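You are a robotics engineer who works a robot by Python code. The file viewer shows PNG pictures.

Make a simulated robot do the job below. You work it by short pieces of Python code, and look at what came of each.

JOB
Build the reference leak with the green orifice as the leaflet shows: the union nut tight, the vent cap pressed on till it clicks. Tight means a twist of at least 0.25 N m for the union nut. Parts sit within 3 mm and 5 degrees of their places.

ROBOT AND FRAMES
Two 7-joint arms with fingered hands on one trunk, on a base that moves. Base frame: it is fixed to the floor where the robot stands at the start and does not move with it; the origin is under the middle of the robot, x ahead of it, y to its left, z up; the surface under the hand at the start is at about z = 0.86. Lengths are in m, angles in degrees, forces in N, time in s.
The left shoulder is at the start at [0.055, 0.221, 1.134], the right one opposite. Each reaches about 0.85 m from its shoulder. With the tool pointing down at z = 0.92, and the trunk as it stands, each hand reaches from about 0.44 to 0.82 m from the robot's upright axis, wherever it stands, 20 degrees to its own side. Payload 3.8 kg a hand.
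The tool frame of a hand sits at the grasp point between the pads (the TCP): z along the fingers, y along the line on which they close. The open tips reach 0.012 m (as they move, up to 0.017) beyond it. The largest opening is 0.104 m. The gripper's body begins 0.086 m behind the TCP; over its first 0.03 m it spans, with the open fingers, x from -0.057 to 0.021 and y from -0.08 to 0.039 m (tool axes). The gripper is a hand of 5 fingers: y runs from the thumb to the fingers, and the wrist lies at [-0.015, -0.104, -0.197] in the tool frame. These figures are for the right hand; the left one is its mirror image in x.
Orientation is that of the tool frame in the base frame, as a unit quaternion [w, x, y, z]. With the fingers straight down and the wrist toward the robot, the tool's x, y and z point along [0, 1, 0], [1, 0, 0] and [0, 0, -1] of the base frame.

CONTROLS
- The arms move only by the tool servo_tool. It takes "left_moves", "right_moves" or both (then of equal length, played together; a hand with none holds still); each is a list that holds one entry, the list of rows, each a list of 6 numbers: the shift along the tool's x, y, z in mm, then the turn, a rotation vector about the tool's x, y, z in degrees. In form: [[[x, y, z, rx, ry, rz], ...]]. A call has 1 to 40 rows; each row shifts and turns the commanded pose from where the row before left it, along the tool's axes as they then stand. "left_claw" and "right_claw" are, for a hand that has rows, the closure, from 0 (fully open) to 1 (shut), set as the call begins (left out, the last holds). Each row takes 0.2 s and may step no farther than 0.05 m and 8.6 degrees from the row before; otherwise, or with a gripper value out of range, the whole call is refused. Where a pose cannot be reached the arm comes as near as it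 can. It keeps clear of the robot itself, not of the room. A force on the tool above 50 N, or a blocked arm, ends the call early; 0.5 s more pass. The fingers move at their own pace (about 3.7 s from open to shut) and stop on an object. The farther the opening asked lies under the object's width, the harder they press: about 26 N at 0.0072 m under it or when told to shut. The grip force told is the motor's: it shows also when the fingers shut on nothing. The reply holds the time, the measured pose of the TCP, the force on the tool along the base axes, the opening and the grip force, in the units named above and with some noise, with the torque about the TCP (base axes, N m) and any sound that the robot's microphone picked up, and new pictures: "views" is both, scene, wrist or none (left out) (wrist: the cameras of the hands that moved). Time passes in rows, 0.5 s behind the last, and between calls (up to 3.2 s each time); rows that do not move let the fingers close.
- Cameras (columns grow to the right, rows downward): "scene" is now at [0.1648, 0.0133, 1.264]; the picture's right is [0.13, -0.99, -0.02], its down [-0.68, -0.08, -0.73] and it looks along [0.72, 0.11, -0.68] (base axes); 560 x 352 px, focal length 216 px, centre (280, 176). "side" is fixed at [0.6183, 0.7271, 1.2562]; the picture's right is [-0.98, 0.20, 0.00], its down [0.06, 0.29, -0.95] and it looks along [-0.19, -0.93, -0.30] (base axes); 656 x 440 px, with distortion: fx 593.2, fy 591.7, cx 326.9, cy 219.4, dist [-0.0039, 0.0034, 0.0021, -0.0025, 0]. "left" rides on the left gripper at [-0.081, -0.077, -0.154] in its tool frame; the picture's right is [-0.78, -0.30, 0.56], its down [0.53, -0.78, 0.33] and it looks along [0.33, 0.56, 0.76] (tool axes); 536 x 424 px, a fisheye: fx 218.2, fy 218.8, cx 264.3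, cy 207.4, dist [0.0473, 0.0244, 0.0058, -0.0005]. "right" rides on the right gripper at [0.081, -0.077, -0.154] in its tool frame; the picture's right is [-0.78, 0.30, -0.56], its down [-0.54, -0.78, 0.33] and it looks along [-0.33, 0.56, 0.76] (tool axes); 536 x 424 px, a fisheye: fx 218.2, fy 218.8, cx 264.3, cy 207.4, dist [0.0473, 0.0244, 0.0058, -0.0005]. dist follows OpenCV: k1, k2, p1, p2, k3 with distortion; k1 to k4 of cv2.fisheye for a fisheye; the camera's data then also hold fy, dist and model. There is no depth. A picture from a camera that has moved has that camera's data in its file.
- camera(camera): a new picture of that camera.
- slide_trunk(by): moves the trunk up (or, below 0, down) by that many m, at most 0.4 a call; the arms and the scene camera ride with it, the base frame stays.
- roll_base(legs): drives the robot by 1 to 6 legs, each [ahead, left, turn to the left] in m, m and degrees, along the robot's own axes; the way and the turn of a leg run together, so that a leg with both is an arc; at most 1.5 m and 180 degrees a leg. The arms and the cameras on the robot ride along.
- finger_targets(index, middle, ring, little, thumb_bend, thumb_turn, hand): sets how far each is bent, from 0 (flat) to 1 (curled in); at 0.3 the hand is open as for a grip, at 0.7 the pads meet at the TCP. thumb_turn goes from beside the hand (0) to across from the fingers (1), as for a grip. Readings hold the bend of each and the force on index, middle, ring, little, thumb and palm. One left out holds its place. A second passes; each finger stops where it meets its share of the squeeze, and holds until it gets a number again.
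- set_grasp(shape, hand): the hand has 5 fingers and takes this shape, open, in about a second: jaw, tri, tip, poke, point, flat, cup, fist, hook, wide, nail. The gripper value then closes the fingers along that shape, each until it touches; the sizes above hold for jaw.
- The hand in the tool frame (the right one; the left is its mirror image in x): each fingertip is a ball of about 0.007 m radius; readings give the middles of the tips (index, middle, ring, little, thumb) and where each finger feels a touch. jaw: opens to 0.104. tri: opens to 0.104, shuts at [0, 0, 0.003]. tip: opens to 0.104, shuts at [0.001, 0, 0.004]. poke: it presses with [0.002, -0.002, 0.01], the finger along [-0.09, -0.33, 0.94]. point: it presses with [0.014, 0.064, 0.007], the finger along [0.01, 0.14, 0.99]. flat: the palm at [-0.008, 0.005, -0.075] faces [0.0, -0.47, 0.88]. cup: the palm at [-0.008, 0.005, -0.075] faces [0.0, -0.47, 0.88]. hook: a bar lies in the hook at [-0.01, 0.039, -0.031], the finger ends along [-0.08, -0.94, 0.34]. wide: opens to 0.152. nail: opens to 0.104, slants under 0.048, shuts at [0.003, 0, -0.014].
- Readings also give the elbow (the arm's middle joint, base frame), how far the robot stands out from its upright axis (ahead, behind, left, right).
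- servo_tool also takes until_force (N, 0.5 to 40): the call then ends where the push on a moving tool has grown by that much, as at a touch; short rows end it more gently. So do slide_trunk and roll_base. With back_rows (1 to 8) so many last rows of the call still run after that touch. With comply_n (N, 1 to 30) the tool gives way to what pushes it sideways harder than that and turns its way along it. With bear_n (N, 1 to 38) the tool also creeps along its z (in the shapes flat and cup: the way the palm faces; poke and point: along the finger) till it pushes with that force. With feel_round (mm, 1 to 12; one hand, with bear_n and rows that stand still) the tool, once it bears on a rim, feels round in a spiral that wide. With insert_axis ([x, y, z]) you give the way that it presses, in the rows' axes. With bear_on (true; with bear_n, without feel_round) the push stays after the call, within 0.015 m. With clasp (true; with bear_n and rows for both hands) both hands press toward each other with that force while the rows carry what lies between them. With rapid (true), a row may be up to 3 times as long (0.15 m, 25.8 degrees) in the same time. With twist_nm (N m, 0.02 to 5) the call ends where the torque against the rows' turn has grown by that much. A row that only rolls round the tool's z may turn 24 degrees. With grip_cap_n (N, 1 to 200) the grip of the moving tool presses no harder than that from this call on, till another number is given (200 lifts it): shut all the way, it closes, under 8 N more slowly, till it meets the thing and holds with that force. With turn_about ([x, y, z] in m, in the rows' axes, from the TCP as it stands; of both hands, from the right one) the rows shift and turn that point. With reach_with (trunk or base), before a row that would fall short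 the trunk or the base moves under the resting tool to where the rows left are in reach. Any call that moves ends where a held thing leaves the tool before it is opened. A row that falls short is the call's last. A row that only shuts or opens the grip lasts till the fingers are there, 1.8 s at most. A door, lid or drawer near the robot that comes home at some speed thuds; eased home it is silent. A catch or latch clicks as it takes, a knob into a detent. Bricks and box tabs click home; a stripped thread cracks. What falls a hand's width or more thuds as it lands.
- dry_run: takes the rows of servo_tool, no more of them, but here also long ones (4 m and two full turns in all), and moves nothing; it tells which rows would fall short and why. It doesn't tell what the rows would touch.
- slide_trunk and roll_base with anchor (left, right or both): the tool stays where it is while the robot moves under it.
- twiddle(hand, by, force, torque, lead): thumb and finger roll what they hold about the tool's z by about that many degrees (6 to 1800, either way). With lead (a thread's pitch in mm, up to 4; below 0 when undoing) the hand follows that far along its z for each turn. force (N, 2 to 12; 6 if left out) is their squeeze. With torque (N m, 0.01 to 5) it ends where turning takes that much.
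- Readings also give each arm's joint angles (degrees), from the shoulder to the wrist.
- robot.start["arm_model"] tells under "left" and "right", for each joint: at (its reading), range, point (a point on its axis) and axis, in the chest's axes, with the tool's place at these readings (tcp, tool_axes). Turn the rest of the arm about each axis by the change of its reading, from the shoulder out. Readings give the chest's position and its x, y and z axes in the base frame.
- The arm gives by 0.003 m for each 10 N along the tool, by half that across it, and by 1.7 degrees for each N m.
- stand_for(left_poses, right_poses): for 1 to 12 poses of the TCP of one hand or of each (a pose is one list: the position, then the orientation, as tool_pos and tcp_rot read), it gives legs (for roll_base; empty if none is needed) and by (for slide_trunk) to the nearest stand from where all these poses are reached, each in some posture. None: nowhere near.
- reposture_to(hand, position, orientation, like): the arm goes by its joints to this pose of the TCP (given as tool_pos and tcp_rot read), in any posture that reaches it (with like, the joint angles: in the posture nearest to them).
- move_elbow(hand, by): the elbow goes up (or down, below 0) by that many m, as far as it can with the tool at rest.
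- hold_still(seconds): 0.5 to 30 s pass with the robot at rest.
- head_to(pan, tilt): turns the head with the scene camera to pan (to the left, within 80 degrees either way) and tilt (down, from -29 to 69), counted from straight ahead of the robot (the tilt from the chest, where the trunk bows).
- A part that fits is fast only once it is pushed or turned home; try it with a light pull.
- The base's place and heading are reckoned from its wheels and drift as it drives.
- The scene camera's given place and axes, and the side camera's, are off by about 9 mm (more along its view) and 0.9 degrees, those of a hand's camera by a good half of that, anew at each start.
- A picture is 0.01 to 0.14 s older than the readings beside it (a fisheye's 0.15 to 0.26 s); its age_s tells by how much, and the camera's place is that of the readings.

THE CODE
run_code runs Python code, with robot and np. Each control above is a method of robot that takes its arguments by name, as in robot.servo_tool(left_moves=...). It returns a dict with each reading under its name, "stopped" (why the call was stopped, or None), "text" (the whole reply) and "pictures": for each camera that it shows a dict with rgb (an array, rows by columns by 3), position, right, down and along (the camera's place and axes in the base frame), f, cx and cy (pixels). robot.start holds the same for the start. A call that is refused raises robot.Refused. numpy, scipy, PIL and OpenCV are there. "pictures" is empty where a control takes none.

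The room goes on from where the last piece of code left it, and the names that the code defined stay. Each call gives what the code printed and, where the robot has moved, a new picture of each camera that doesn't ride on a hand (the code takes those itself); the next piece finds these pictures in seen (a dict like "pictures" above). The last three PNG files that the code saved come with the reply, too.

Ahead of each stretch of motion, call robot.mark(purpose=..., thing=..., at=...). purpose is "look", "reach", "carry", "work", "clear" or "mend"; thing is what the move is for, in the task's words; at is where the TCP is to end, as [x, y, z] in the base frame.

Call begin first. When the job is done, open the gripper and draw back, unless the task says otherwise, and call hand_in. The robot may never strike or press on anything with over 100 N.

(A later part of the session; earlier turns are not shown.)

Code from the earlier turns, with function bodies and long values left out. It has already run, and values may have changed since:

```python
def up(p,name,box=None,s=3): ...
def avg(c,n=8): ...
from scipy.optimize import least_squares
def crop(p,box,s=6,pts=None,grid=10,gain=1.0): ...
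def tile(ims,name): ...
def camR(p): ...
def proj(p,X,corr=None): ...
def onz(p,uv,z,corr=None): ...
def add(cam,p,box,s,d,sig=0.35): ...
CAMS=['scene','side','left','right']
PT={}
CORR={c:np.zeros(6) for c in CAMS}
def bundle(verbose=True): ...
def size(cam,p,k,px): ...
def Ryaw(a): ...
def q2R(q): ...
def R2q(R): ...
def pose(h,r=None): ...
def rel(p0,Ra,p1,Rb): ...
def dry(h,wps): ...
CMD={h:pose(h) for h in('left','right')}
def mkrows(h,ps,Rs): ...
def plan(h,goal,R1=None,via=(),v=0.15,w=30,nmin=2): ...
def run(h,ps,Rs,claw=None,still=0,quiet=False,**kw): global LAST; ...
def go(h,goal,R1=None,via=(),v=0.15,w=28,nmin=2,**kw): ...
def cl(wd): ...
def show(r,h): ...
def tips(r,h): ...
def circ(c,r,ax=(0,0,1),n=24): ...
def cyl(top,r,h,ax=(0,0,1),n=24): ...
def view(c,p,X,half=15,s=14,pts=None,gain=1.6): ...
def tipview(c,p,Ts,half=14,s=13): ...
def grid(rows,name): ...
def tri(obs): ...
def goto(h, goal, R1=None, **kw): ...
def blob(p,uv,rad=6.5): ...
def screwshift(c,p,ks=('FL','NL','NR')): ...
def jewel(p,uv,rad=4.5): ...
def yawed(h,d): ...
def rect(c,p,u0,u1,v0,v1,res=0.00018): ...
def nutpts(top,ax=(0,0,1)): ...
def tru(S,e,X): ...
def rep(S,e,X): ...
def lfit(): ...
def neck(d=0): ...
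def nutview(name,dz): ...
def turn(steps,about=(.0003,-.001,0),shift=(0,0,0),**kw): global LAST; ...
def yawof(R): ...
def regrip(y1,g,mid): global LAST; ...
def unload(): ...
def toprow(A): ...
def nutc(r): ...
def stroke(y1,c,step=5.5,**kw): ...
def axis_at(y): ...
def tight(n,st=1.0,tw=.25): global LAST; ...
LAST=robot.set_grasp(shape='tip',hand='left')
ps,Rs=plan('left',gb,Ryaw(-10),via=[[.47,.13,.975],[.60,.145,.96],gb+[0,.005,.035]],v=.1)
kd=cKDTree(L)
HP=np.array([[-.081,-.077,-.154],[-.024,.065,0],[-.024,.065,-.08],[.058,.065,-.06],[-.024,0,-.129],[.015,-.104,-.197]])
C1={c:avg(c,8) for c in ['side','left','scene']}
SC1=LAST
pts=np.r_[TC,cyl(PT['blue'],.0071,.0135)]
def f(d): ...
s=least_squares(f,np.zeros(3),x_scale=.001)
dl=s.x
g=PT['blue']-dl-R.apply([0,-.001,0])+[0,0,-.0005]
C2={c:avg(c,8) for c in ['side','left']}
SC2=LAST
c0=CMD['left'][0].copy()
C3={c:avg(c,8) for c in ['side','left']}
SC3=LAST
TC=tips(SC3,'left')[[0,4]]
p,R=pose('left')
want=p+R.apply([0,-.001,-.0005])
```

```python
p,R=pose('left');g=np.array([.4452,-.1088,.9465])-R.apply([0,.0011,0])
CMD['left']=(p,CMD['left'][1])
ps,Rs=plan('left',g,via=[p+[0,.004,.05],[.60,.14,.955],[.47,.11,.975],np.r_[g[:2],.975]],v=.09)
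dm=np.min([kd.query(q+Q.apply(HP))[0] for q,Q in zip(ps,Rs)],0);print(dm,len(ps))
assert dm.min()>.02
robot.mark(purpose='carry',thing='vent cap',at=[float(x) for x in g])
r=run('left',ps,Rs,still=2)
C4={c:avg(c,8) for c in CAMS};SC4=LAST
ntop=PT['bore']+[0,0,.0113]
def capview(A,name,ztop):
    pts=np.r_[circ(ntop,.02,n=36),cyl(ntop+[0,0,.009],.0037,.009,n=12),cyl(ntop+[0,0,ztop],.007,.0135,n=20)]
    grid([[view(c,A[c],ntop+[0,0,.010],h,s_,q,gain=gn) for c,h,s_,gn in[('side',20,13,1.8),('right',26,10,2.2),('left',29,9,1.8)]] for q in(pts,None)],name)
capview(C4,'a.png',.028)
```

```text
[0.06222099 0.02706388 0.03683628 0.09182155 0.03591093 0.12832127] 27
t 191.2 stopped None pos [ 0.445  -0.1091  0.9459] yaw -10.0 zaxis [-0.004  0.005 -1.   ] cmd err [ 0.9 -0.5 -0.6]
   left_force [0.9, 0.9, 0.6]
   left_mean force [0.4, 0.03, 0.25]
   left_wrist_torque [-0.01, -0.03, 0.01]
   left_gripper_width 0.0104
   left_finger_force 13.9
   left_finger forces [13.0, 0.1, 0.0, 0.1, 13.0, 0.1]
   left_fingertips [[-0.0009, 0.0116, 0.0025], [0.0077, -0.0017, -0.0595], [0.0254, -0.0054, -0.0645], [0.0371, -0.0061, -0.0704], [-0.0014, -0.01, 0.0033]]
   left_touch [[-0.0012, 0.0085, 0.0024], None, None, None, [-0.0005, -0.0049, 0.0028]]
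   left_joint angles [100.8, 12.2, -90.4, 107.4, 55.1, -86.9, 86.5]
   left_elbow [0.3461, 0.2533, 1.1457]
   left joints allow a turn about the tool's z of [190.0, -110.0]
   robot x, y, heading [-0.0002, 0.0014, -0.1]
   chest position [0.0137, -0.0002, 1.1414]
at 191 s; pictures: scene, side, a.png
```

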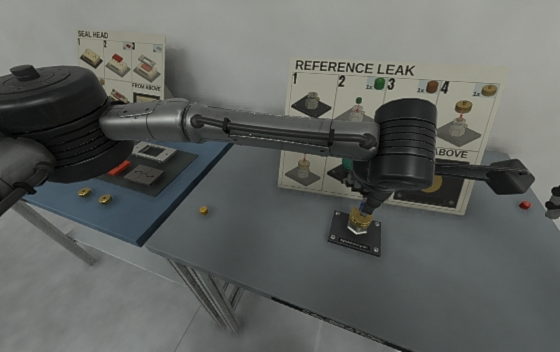

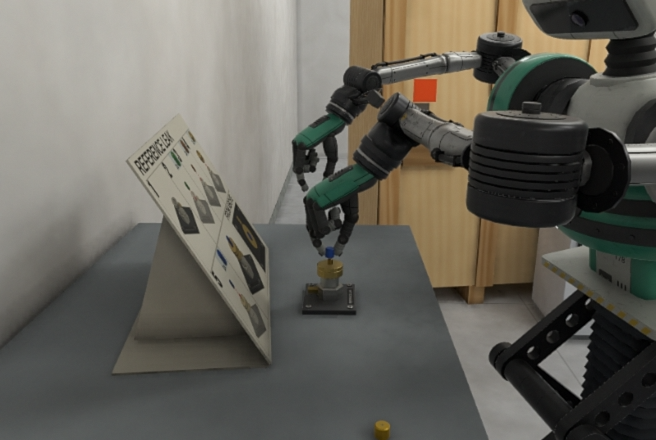

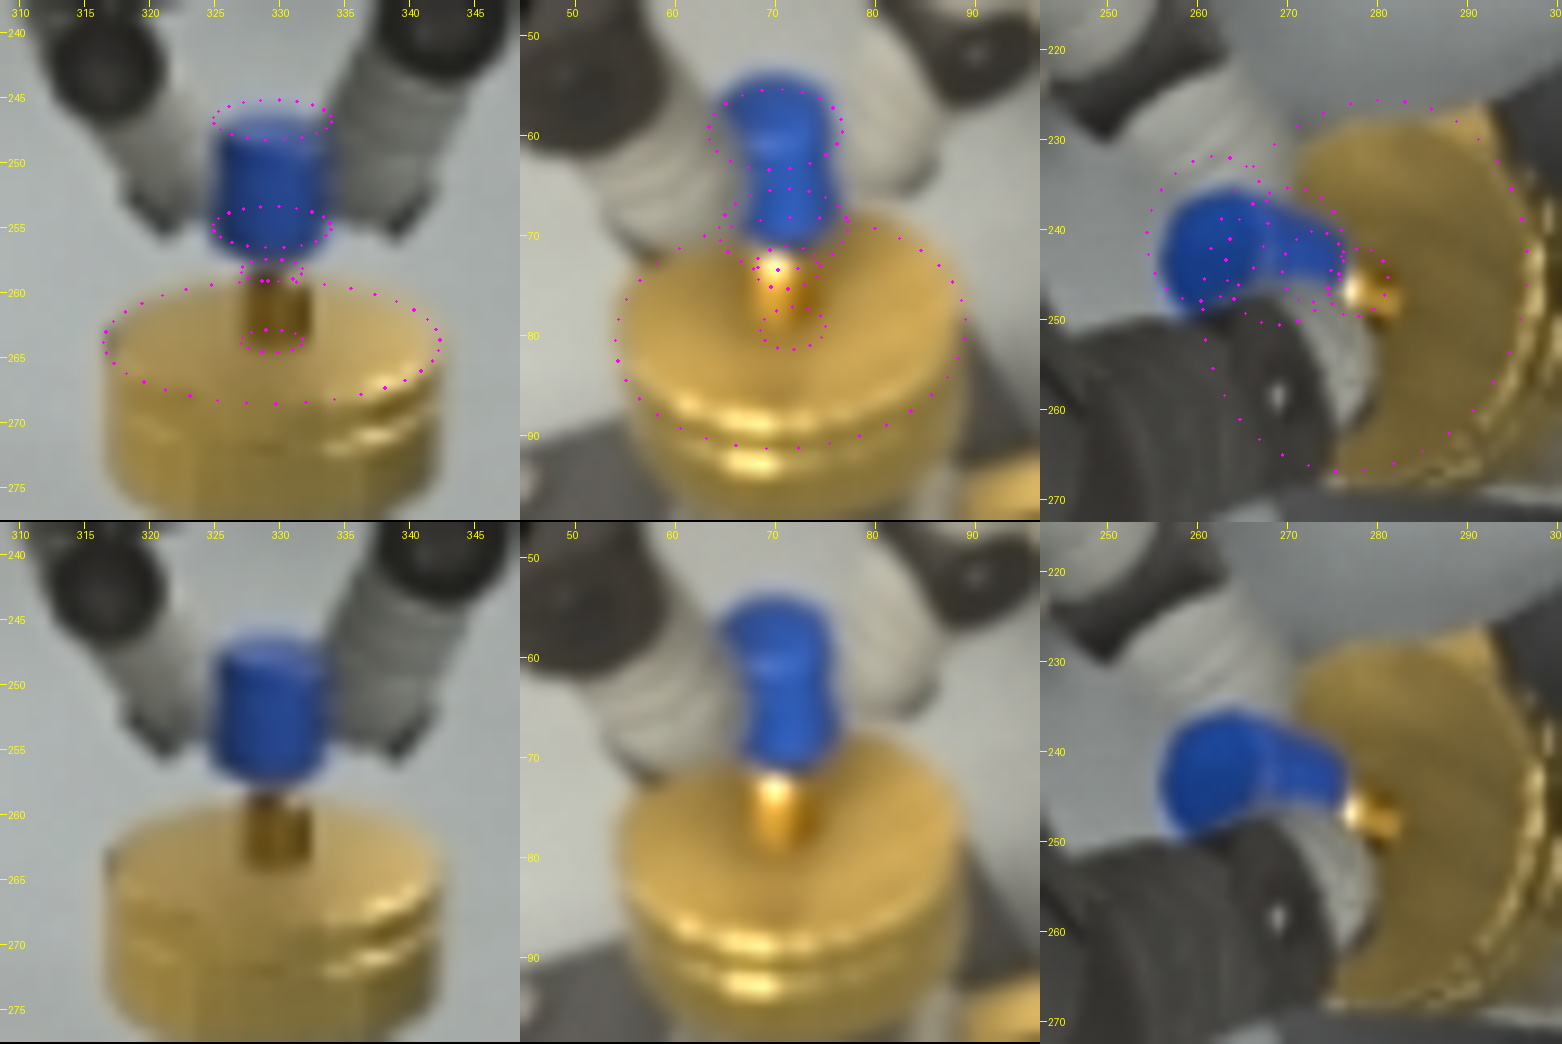

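```python
cm=ntop+[0,0,.028-.0068]
def solve(A,X,ob):
    f=lambda d:np.concatenate([((proj(A[c],X+d,CORR[c])-proj(A[c],X,CORR[c]))[0]-o)*w for c,o,w in ob])
    s=least_squares(f,np.zeros(3),x_scale=.001);print(s.x*1e3,np.round(s.fun,2));return s.x
d=solve(C4,cm,[('side',(-.4,1.0),1.5),('left',(-.4,1.0),1),('right',(.4,.3),.7)])
sh=np.array([1.4,2.0])
pts=np.r_[circ(ntop,.02,n=48),cyl(ntop+[0,0,.009],.0037,.009,n=12),cyl(ntop+[0,0,.028]+d,.0068,.0135,n=20)]
tile([crop(C4['left'],(250,222,308,274),14,proj(C4['left'],pts,CORR['left'])+sh,5,2),view('side',C4['side'],ntop+[0,0,.01],16,22,pts,gain=1.8)],'a.png')
```

```text
[ 0.63425547  1.23053134 -1.3440817 ] [ 0.23  0.18 -0.05 -0.37 -0.27 -0.07]
at 191 s; pictures: a.png
```

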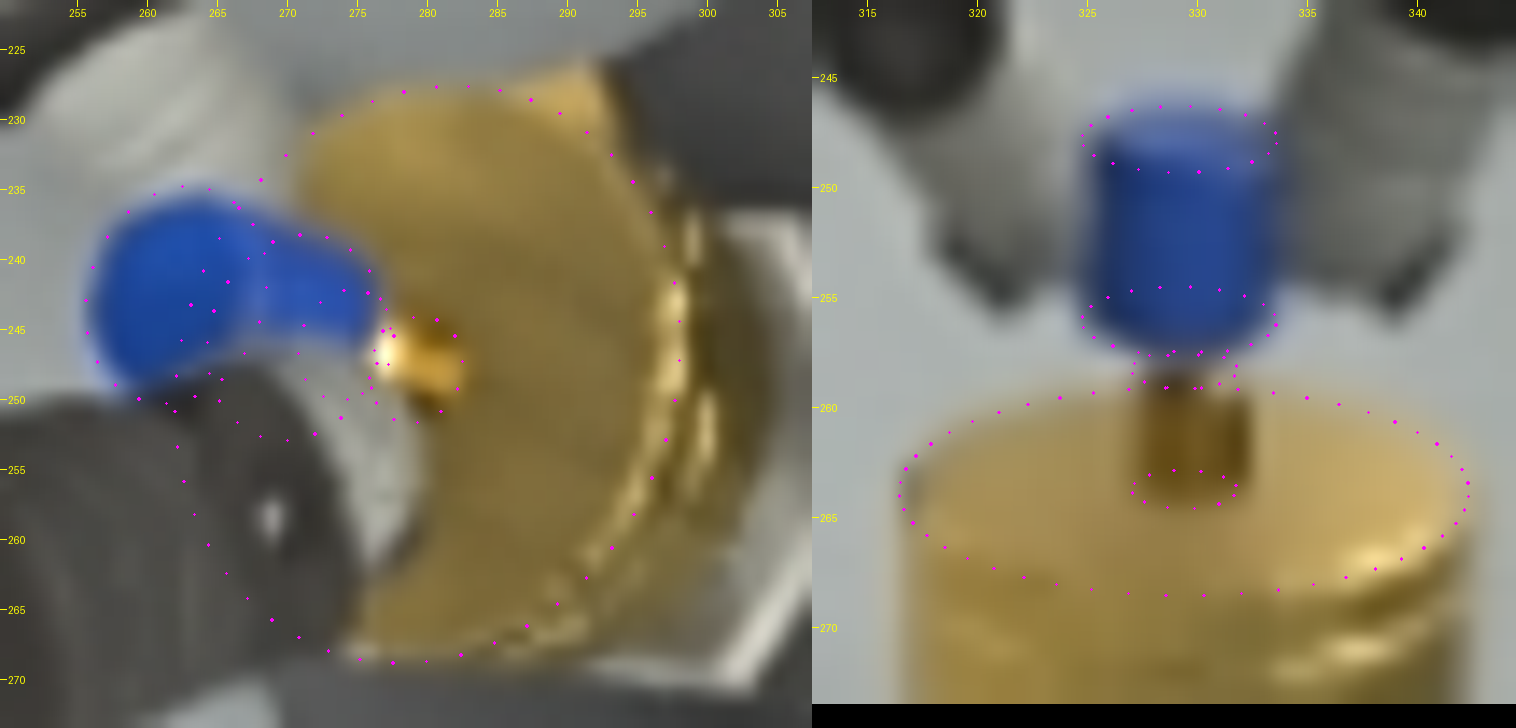

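```python
c0=CMD['left'][0].copy();Rg=CMD['left'][1];dd=np.array([-.0008,-.0012,0])
g=c0+dd+[0,0,-.012]
robot.mark(purpose='carry',thing='vent cap',at=[float(x) for x in g])
r=go('left',g,via=[c0+dd+[0,0,-.001]],v=0.004,until_force=3)
CMD['left']=(CMD['left'][0],Rg)
C5={c:avg(c,8) for c in CAMS};SC5=LAST
zt=.0267+pose('left')[0][2]-.9459;print(zt)
capview(C5,'a.png',zt)
```

```text
t 195.4 stopped None pos [ 0.445  -0.1099  0.9339] yaw -10.0 zaxis [-0.003  0.003 -1.   ] cmd err [ 1.7 -0.1 -0.6]
   left_force [-0.8, 0.4, 3.1]
   left_wrist_torque [0.01, -0.02, 0.01]
   left_gripper_width 0.0106
   left_finger_force 13.8
   left_finger forces [13.4, 0.0, 0.0, 0.0, 13.4, 0.1]
   left_fingertips [[-0.0009, 0.0116, 0.0025], [0.0077, -0.0017, -0.0595], [0.0254, -0.0054, -0.0645], [0.0371, -0.0061, -0.0704], [-0.0014, -0.01, 0.0033]]
   left_touch [[-0.0008, 0.0082, 0.0034], None, None, None, [-0.0008, -0.0047, 0.0017]]
   left_joint angles [99.6, 11.9, -91.4, 107.2, 53.6, -86.3, 87.1]
   left_elbow [0.3448, 0.2529, 1.1398]
   left joints allow a turn about the tool's z of [190.0, -110.0]
   robot x, y, heading [-0.0002, 0.0014, -0.1]
   chest position [0.0135, -0.0001, 1.1414]
0.014699999999999935
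at 195 s; pictures: scene, side, a.png
```

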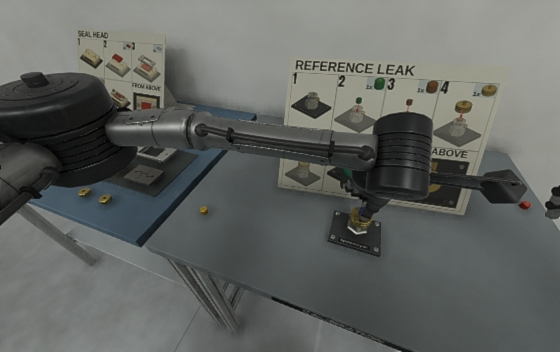

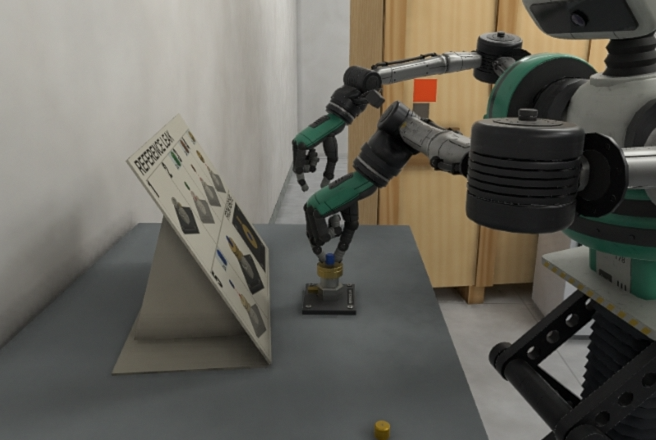

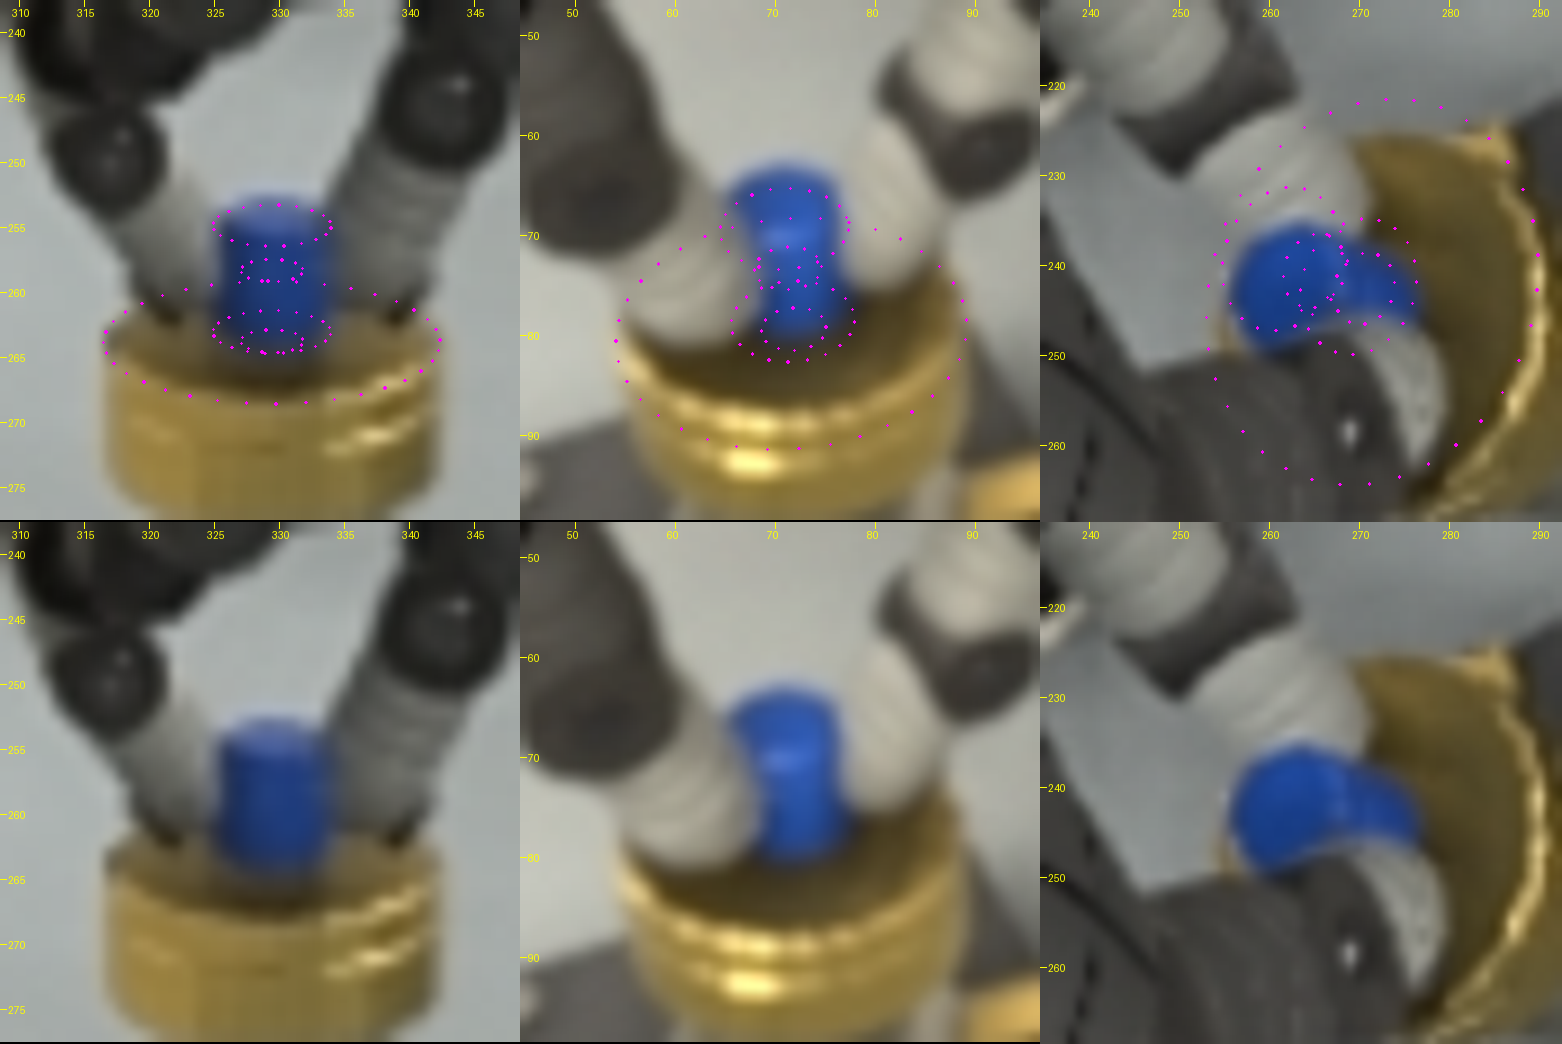

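```python
c0=CMD['left'][0].copy()
robot.mark(purpose='work',thing='vent cap',at=[float(x) for x in pose('left')[0]-[0,0,.002]])
ps=[c0]+[c0-[0,0,.0005*i] for i in range(1,9)]
r=run('left',ps,[Rg]*len(ps),claw=1.0,grip_cap_n=22,still=2)
print([l for l in r['text'].split('\n') if not l.startswith(('left','right'))])
C6={c:avg(c,8) for c in CAMS};SC6=LAST
capview(C6,'a.png',.0138)
```

```text
t 197.7 stopped None pos [ 0.4437 -0.1104  0.933 ] yaw -10.0 zaxis [ 0.  0. -1.] cmd err [ 0.4 -0.6  2.5]
   left_force [0.6, -0.4, 8.9]
   left_mean force [0.31, 0.44, 8.59]
   left_wrist_torque [-0.03, -0.04, -0.03]
   left_gripper_width 0.0088
   left_finger_force 21.7
   left_finger forces [23.4, 0.1, 0.0, 0.0, 22.7, 0.0]
   left_fingertips [[0.0002, 0.0106, 0.0029], [0.0077, -0.0017, -0.0595], [0.0254, -0.0054, -0.0645], [0.0371, -0.0061, -0.0704], [-0.0014, -0.01, 0.0033]]
   left_touch [[-0.001, 0.0084, 0.0038], None, None, None, [-0.0019, -0.0068, 0.0033]]
   left_joint angles [99.4, 12.0, -91.5, 107.5, 53.2, -86.1, 87.3]
   left_elbow [0.346, 0.2495, 1.1381]
   left joints allow a turn about the tool's z of [190.0, -110.0]
   robot x, y, heading [-0.0002, 0.0014, -0.1]
   chest position [0.0138, -0.0001, 1.1413]
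['time_s: 197.7', 'trunk travel left (down, up): [-0.215, 0.241]', 'robot x, y, heading: [-0.0002, 0.0014, -0.1]', 'stands out: [0.489, 0.316, 0.306, 0.568]', 'chest position: [0.0138, -0.0001, 1.1413]', 'chest axes: [[0.9884, -0.0001, -0.1521], [0.0001, 1.0, 0.0], [0.1521, 0.0, 0.9884]]', 'head pan, tilt: [7.7, 34.0]']
at 198 s; pictures: scene, side, a.png
```

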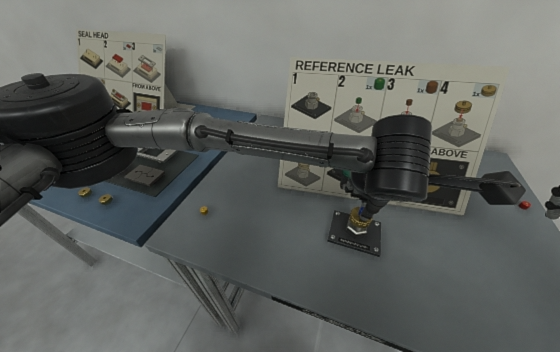

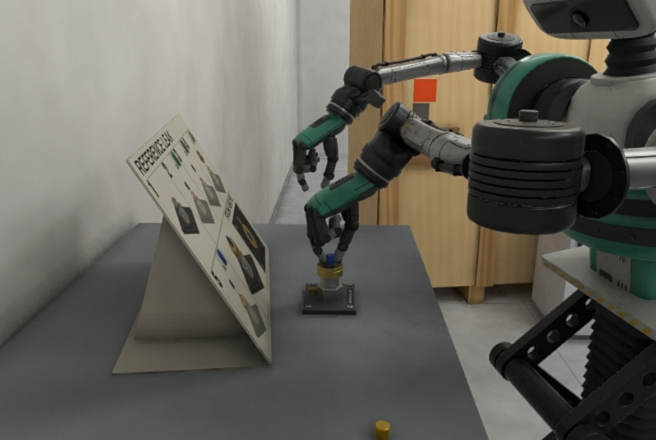

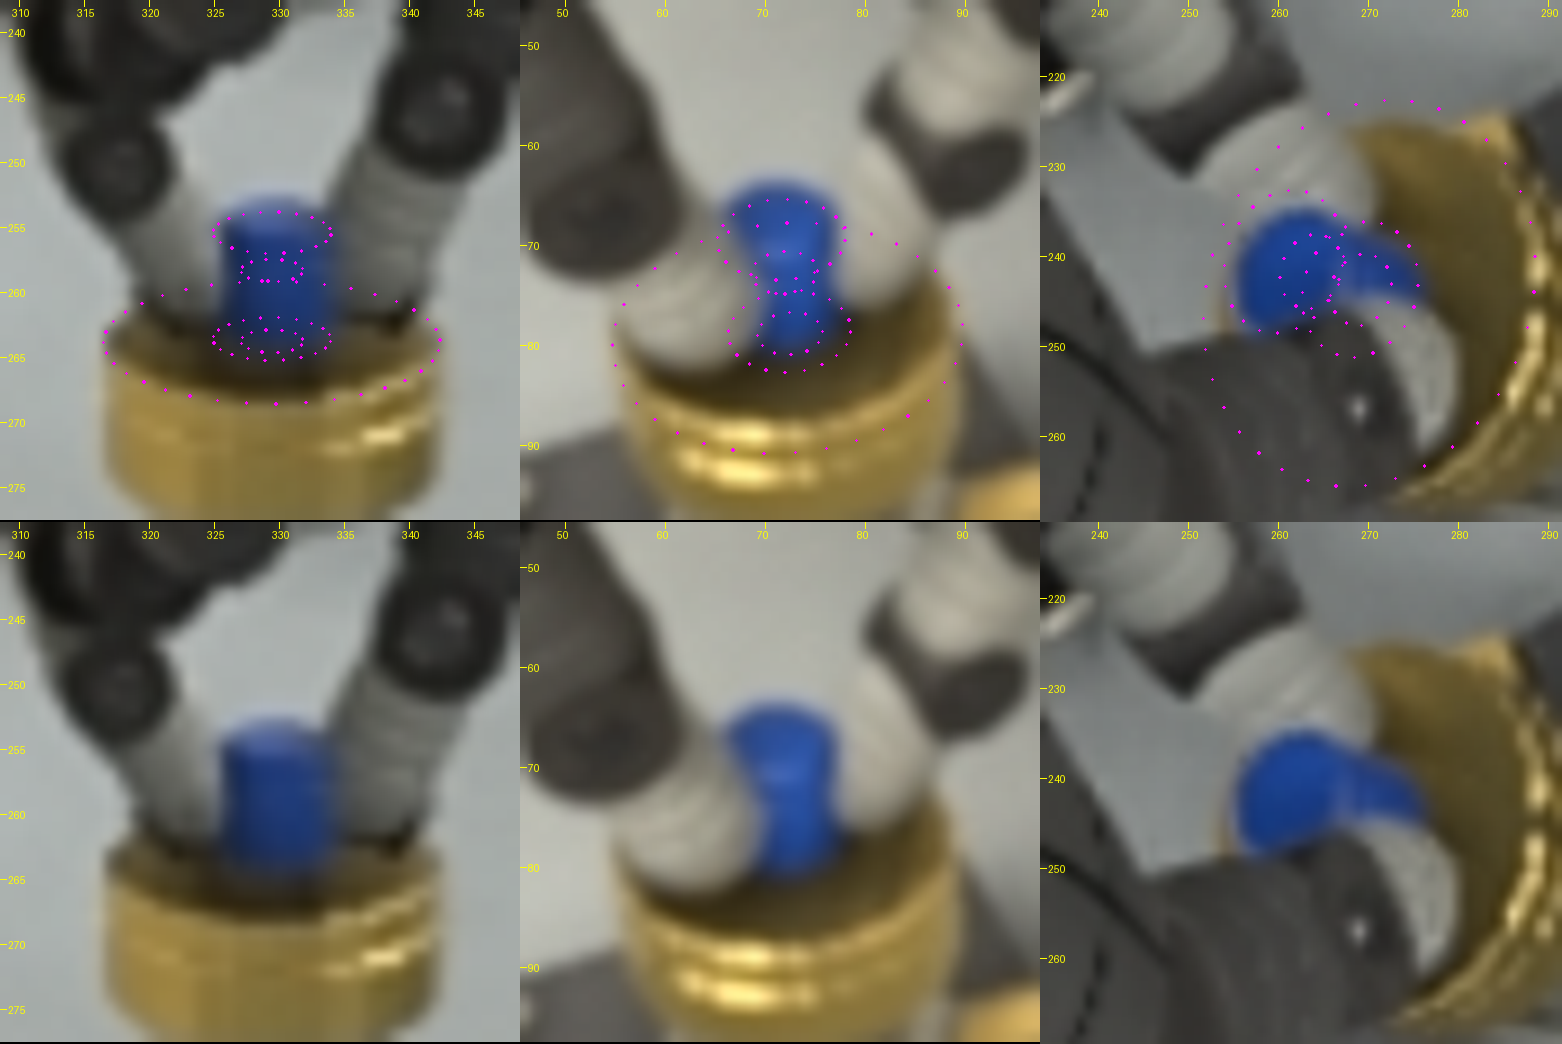

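```python
c0=CMD['left'][0].copy()
ps=[c0+np.array([.00004,0,-.0005])*i for i in range(1,10)]
r=run('left',ps,[Rg]*len(ps),still=2)
print([l for l in r['text'].split('\n') if not l.startswith(('left','right'))])
C7={c:avg(c,8) for c in CAMS};SC7=LAST
capview(C7,'a.png',.0138)
```

```text
t 200.0 stopped None pos [ 0.4442 -0.1107  0.9326] yaw -9.9 zaxis [ 0.005 -0.003 -1.   ] cmd err [ 0.5 -0.9  6.6]
   left_force [-0.3, 2.3, 16.6]
   left_mean force [-0.38, 2.46, 15.79]
   left_wrist_torque [-0.04, -0.02, 0.05]
   left_gripper_width 0.0102
   left_finger_force 21.7
   left_finger forces [29.2, 0.0, 0.0, 0.1, 26.6, 0.1]
   left_fingertips [[0.0002, 0.0106, 0.0029], [0.0077, -0.0017, -0.0595], [0.0246, -0.0051, -0.0654], [0.0371, -0.0061, -0.0704], [0.0005, -0.0095, 0.0025]]
   left_touch [[-0.0007, 0.0084, 0.0058], None, None, None, [-0.0009, -0.0068, 0.0026]]
   left_joint angles [99.3, 11.8, -91.5, 107.3, 52.8, -86.1, 87.4]
   left_elbow [0.347, 0.2516, 1.1367]
   left joints allow a turn about the tool's z of [190.0, -110.0]
   robot x, y, heading [-0.0002, 0.0014, -0.1]
   chest position [0.0131, 0.0006, 1.1427]
['time_s: 200.0', 'trunk travel left (down, up): [-0.215, 0.241]', 'robot x, y, heading: [-0.0002, 0.0014, -0.1]', 'stands out: [0.489, 0.316, 0.306, 0.568]', 'chest position: [0.0131, 0.0006, 1.1427]', 'chest axes: [[0.9885, -0.0001, -0.1514], [0.0, 1.0, -0.0005], [0.1514, 0.0005, 0.9885]]', 'head pan, tilt: [7.7, 34.0]']
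at 200 s; pictures: scene, side, a.png
```

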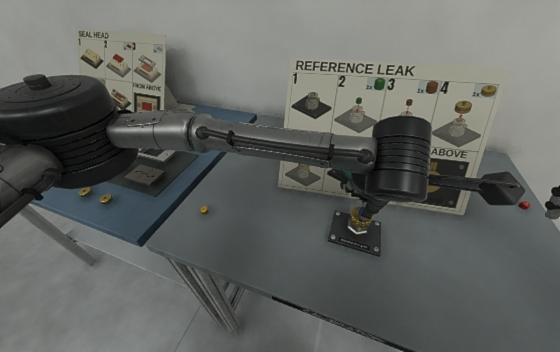

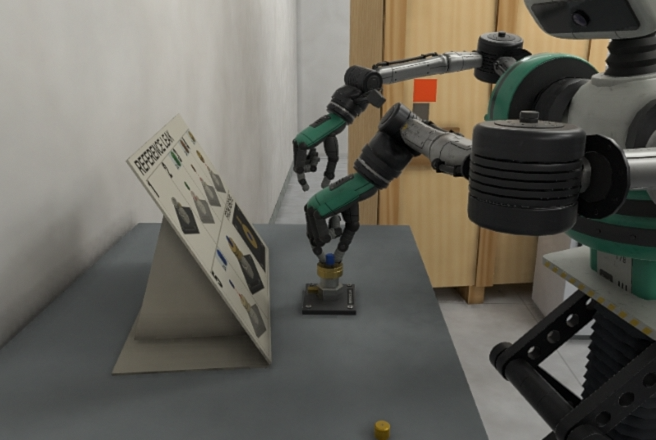

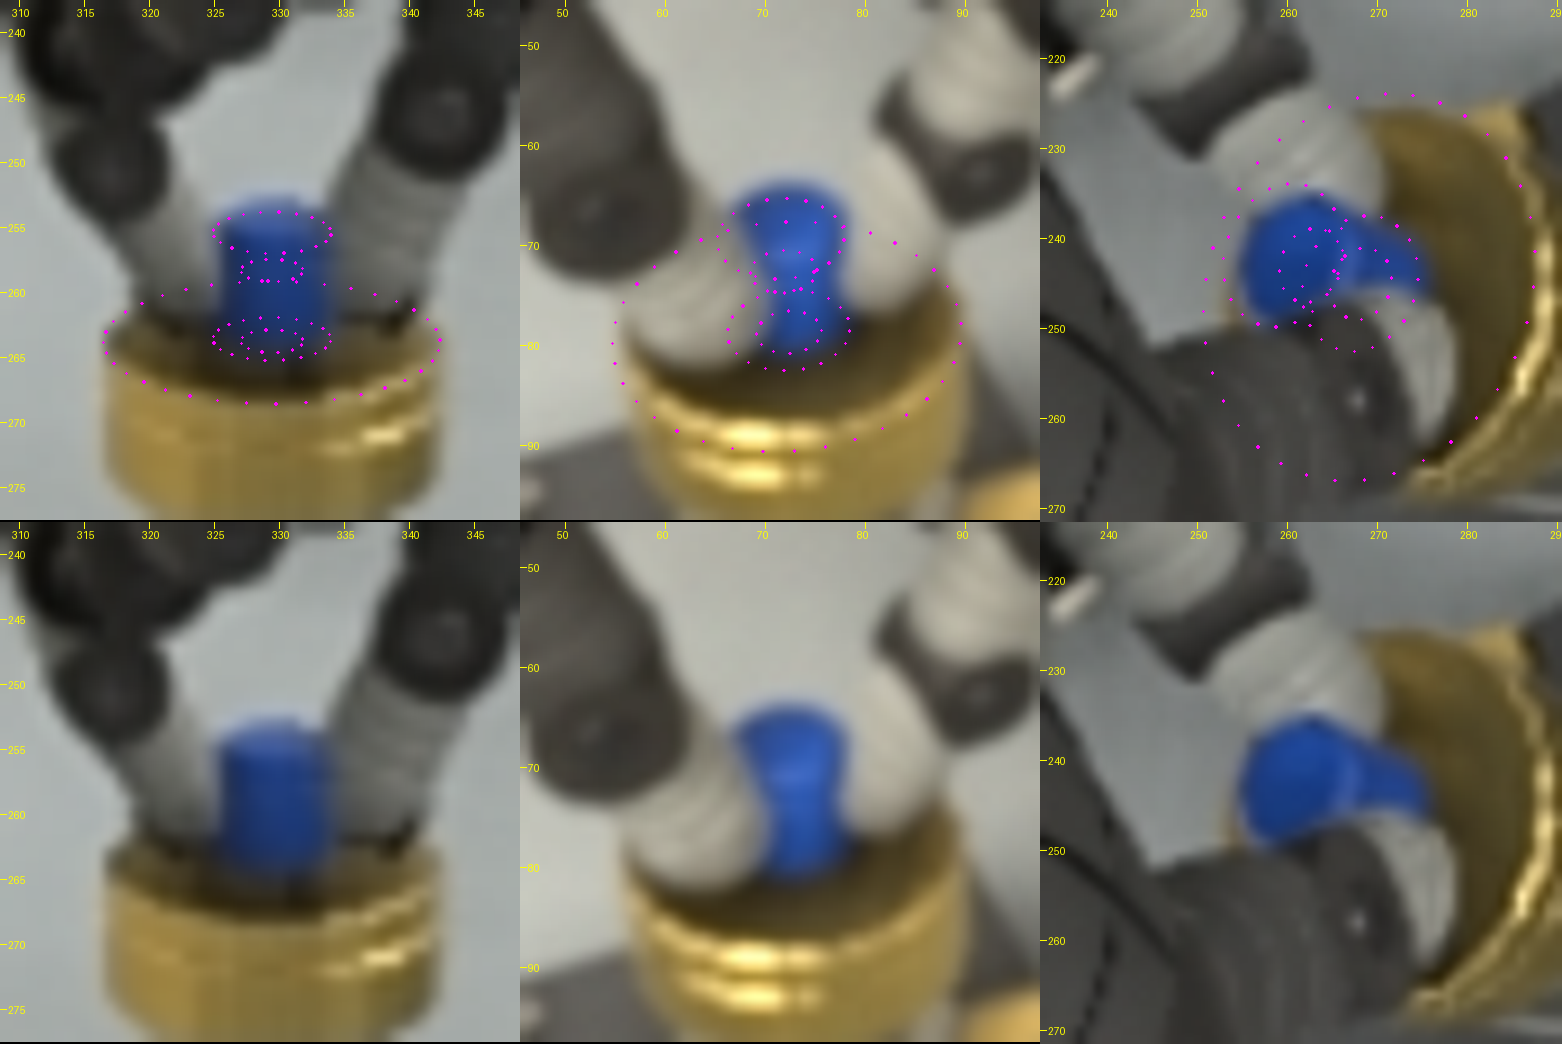

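```python
c0=CMD['left'][0].copy();p=pose('left')[0]
g=np.array([c0[0]+.0004,c0[1],.954])
robot.mark(purpose='work',thing='vent cap',at=[float(x) for x in np.r_[g[:2],.947]])
zs=[c0[2]+.003,c0[2]+.006,c0[2]+.007,c0[2]+.0075,c0[2]+.009,.940,.946,.951,.954]
ps=[np.r_[c0[:2]+(g-c0)[:2]*i/8,z] for i,z in enumerate(zs)]
r=run('left',ps,[Rg]*len(ps),claw=cl(.022))
C8={c:avg(c,8) for c in CAMS};SC8=LAST
capview(C8,'a.png',.0153)
def captop(A): return np.round(A['side']['f32'][249:270,328:332,0].mean(1)).astype(int)
for A in(C5,C7,C8):print(captop(A))
```

```text
t 202.3 stopped None pos [ 0.4432 -0.1104  0.9533] yaw -10.0 zaxis [ 0.  0. -1.] cmd err [-0.9 -0.6 -0.7]
   left_force [-0.4, -0.1, -0.4]
   left_wrist_torque [0.01, -0.04, 0.01]
   left_gripper_width 0.0206
   left_finger_force 0.1
   left_finger forces [0.1, 0.0, 0.1, 0.0, 0.0, 0.1]
   left_fingertips [[0.0002, 0.0175, 0.0041], [0.0081, -0.0051, -0.0484], [0.0247, -0.0065, -0.0564], [0.0362, -0.0079, -0.062], [0.0, -0.0195, 0.0032]]
   left_joint angles [101.5, 11.8, -89.7, 107.4, 55.8, -87.4, 86.5]
   left_elbow [0.3454, 0.253, 1.1509]
   left joints allow a turn about the tool's z of [180.0, -100.0]
   robot x, y, heading [-0.0002, 0.0014, -0.1]
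   chest position [0.0136, -0.0002, 1.1411]
[95 95 96 93 63 48 37 22 18 18 18 17 17 17 20 27 33 34 32 49 76]
[95 95 95 93 67 44 34 21 17 18 17 17 16 16 18 22 25 26 26 42 72]
[95 95 96 92 61 50 39 24 21 21 21 20 19 19 23 39 56 60 57 62 76]
at 202 s; pictures: scene, side, a.png
```

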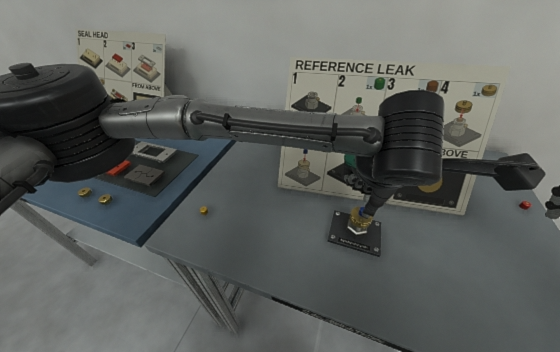

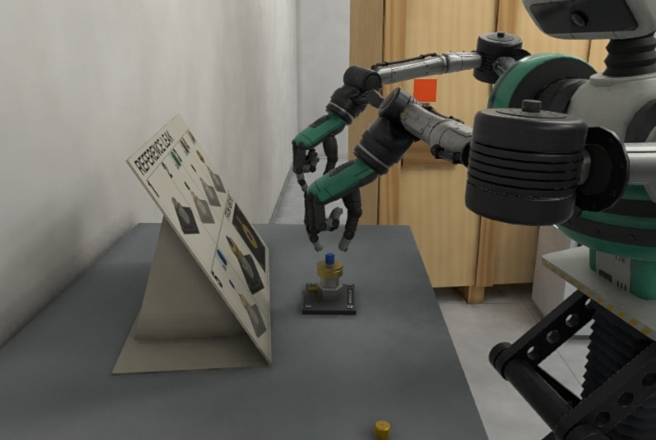

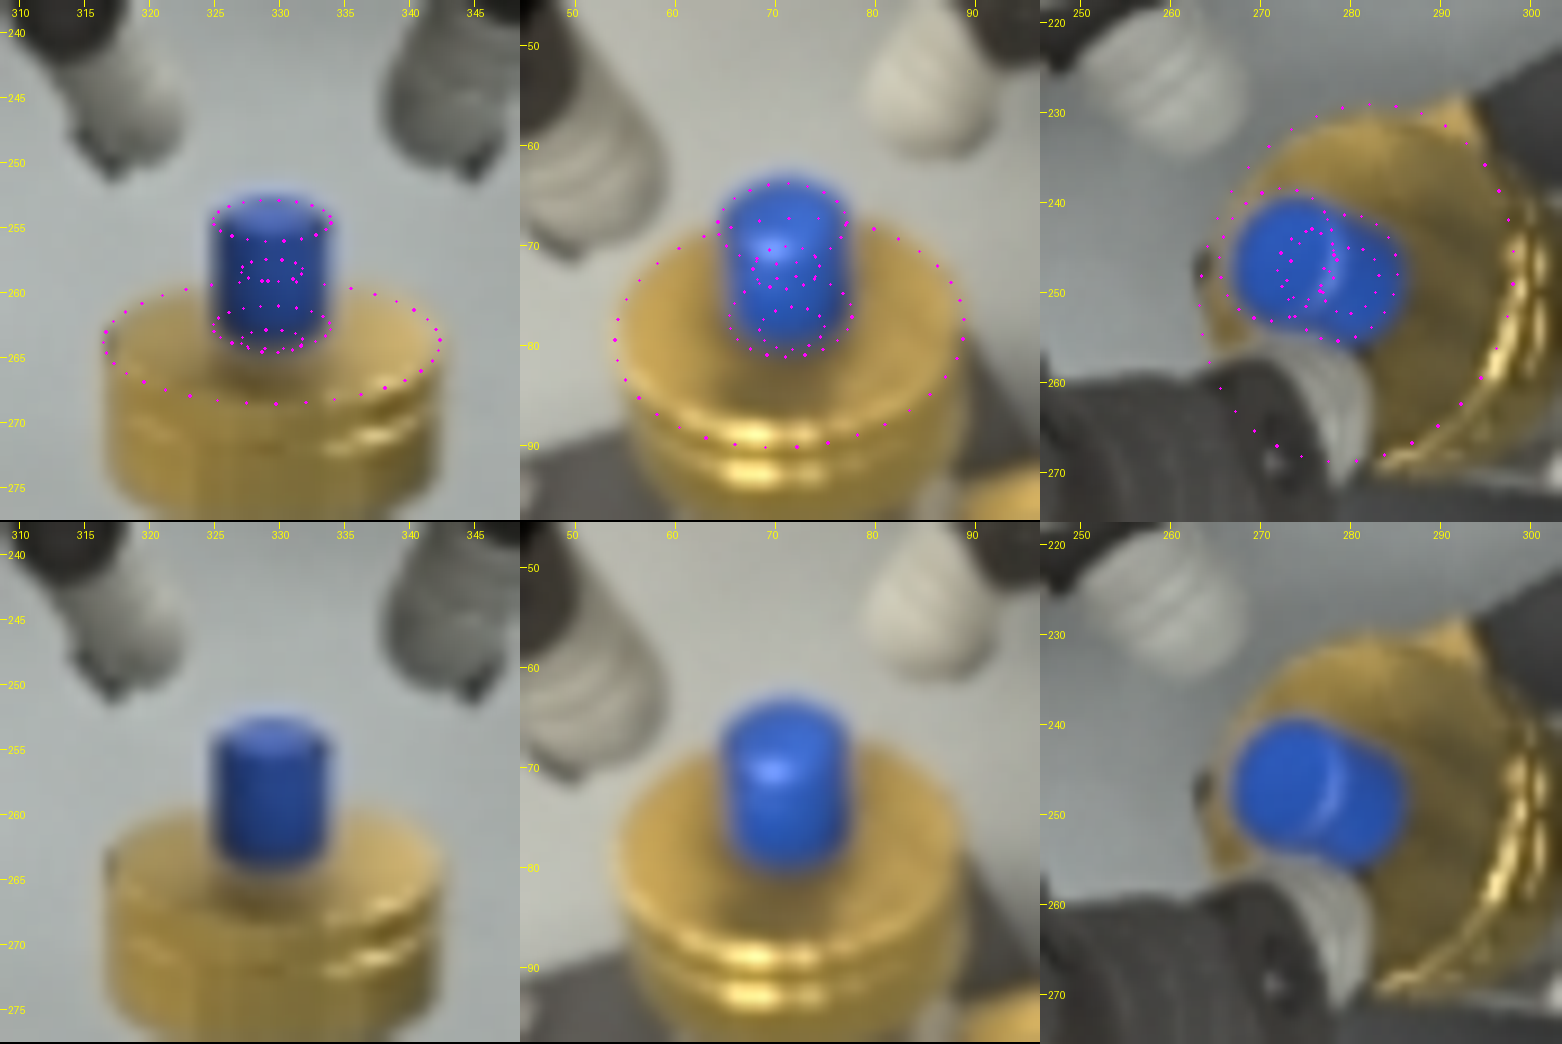

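```python
c0=CMD['left'][0].copy()
r=go('left',c0+[.001,0,-.001],claw=1.0,grip_cap_n=12,nmin=5,still=1,quiet=True);print(r['left_fingertips'],r['left_finger forces'],r['left_force'],r['left_tool_pos'])
ft=np.array(r['left_fingertips']);assert ft[0,1]-ft[4,1]<.018 and abs(ft[0,1]+ft[4,1])<.005
c0=CMD['left'][0].copy()
r=go('left',c0+[0,0,-.0135],v=.005,still=2)
print([l for l in r['text'].split('\n') if not l.startswith(('left','right'))])
C9={c:avg(c,8) for c in CAMS};SC9=LAST
capview(C9,'a.png',.0138);print(captop(C9))
```

```text
[[-0.0035, 0.004, 0.0033], [0.0082, -0.0038, -0.052], [0.0248, -0.0064, -0.0609], [0.0371, -0.0075, -0.0671], [-0.0006, -0.0058, 0.0029]] [0.0, 0.0, 0.0, 0.0, 0.0, 0.1] [0.5, -0.1, 0.8] [0.443, -0.1108, 0.9522]
t 208.4 stopped None pos [ 0.4449 -0.1101  0.9454] yaw -9.9 zaxis [ 0.011 -0.004 -1.   ] cmd err [-0.2 -0.3  5.9]
   left_force [-0.7, 0.3, 14.3]
   left_mean force [0.54, -0.16, 13.69]
   left_wrist_torque [-0.02, -0.01, 0.02]
   left_gripper_width 0.0
   left_finger_force 7.6
   left_finger forces [15.0, 0.0, 0.0, 0.0, 0.1, 0.0]
   left_fingertips [[-0.0031, 0.0006, 0.0036], [0.0095, -0.0042, -0.0502], [0.0244, -0.0072, -0.0579], [0.036, -0.008, -0.0634], [0.0015, -0.0097, 0.0035]]
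   left_touch [[-0.0006, 0.0031, 0.0079], None, None, None, None]
   left_joint angles [100.5, 11.9, -90.4, 107.4, 54.2, -86.7, 86.9]
   left_elbow [0.3446, 0.2526, 1.144]
   left joints allow a turn about the tool's z of [190.0, -110.0]
   robot x, y, heading [-0.0002, 0.0014, -0.1]
   chest position [0.0141, 0.001, 1.1422]
   heard snap
['time_s: 208.4', 'trunk travel left (down, up): [-0.215, 0.241]', 'robot x, y, heading: [-0.0002, 0.0014, -0.1]', 'stands out: [0.49, 0.316, 0.306, 0.568]', 'chest position: [0.0141, 0.001, 1.1422]', 'chest axes: [[0.9883, 0.0, -0.1523], [-0.0001, 1.0, -0.0003], [0.1523, 0.0003, 0.9883]]', 'head pan, tilt: [7.7, 34.0]', 'heard: snap']
[52 48 43 40 40 29 14 22 24 20 19 18 17 16 16 23 46 61 60 62 76]
at 208 s; pictures: scene, side, a.png
```

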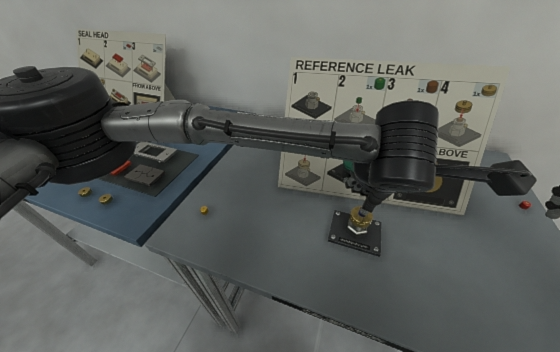

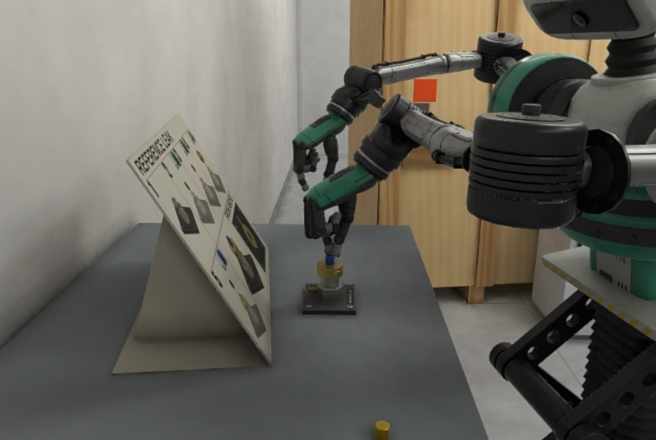

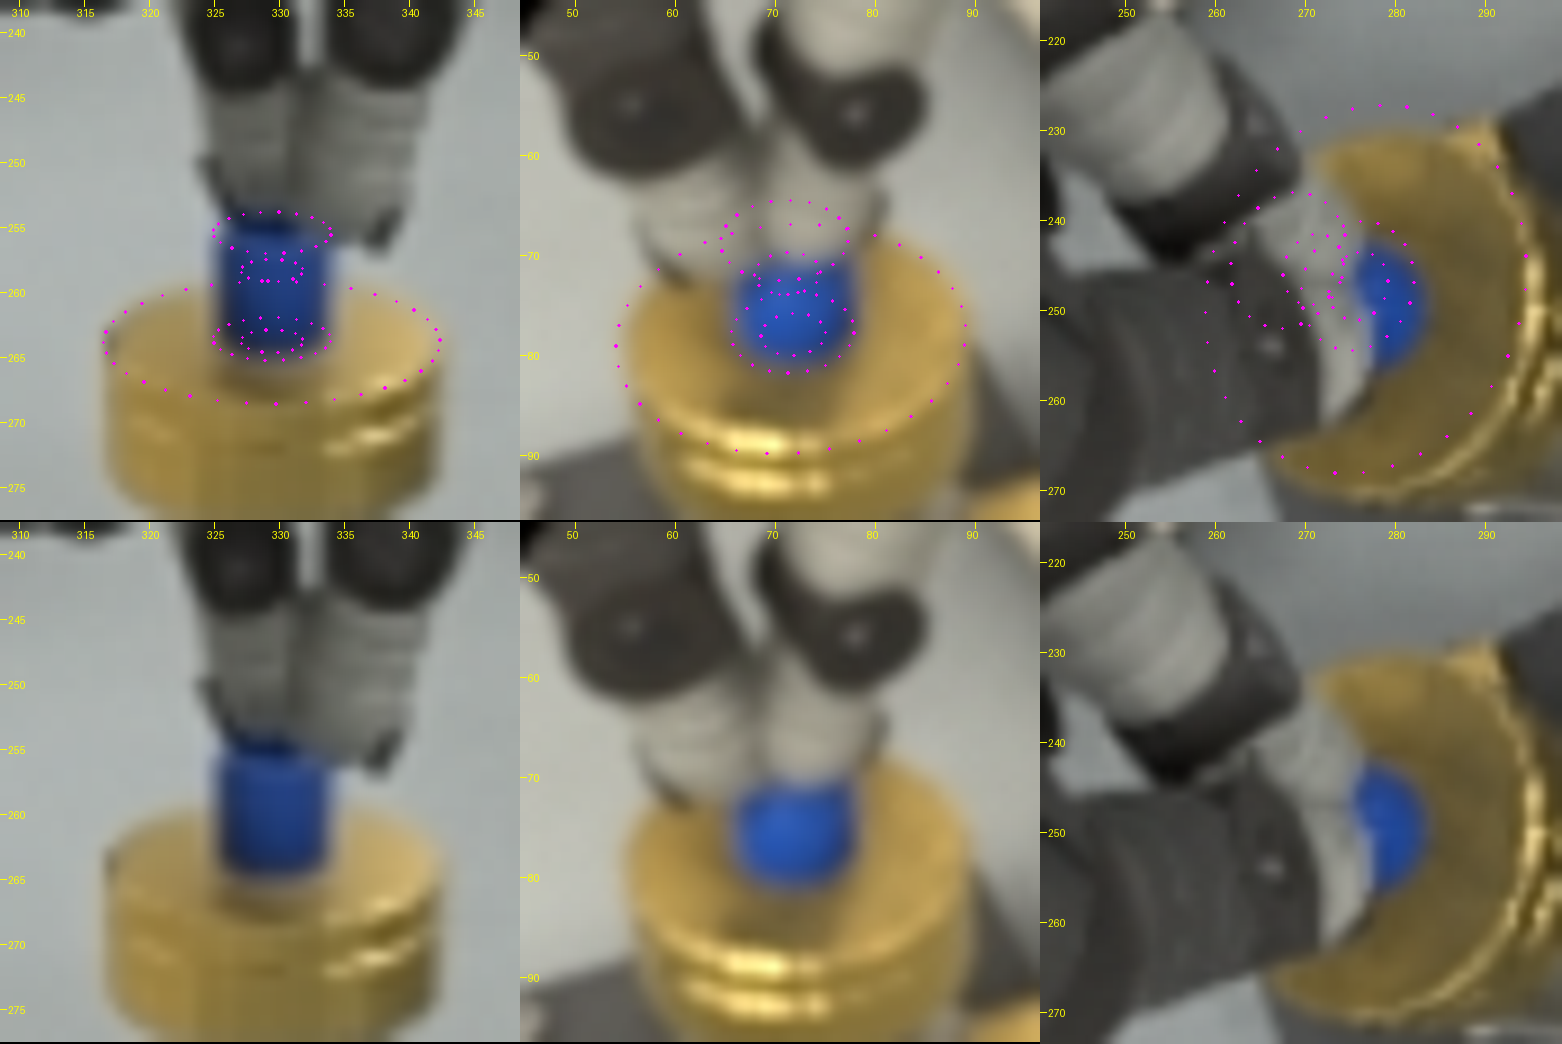

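```python
c0=CMD['left'][0].copy()
robot.mark(purpose='work',thing='vent cap',at=[.4445,-.110,.9355])
x=np.array([.4448,-.1098])
zs=[.948,.951,.951,.951,.949,.945,.940,.9365,.9352]
r=run('left',[np.r_[x,z] for z in zs],[Rg]*len(zs),claw=cl(.024),quiet=True);print(r['left_tool_pos'],r['left_force'],r['left_gripper_width'],r.get('heard'))
C10={c:avg(c,6) for c in ['side']};print(captop(C10))
r=run('left',[],[],claw=1.0,grip_cap_n=8,still=3)
```

```text
[0.4462, -0.1103, 0.9349] [0.1, -0.4, -0.5] 0.0255 None
[95 95 96 98 94 61 51 36 21 17 18 17 16 15 15 21 43 56 56 61 76]
t 213.3 stopped None pos [ 0.445  -0.1111  0.9344] yaw -9.8 zaxis [ 0.     0.003 -1.   ] cmd err [ 0.2 -1.3 -0.8]
   left_force [-0.6, -1.3, -0.7]
   left_mean force [-0.7, -0.38, -0.04]
   left_wrist_torque [0.0, 0.01, -0.04]
   left_gripper_width 0.0086
   left_finger_force 3.8
   left_finger forces [3.2, 0.1, 0.0, 0.0, 3.5, 0.0]
   left_fingertips [[-0.0009, 0.0123, 0.0041], [0.0086, -0.0027, -0.0572], [0.0254, -0.005, -0.0641], [0.0354, -0.006, -0.0696], [0.0, -0.0123, 0.0026]]
   left_touch [[0.0008, 0.0067, 0.0029], None, None, None, [0.0009, -0.0057, 0.0024]]
   left_joint angles [99.4, 11.8, -91.1, 107.2, 53.3, -86.4, 87.1]
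   left_elbow [0.345, 0.2519, 1.1386]
   left joints allow a turn about the tool's z of [190.0, -110.0]
   robot x, y, heading [-0.0002, 0.0014, -0.1]
   chest position [0.0145, 0.0004, 1.142]
at 213 s; pictures: scene, side
```

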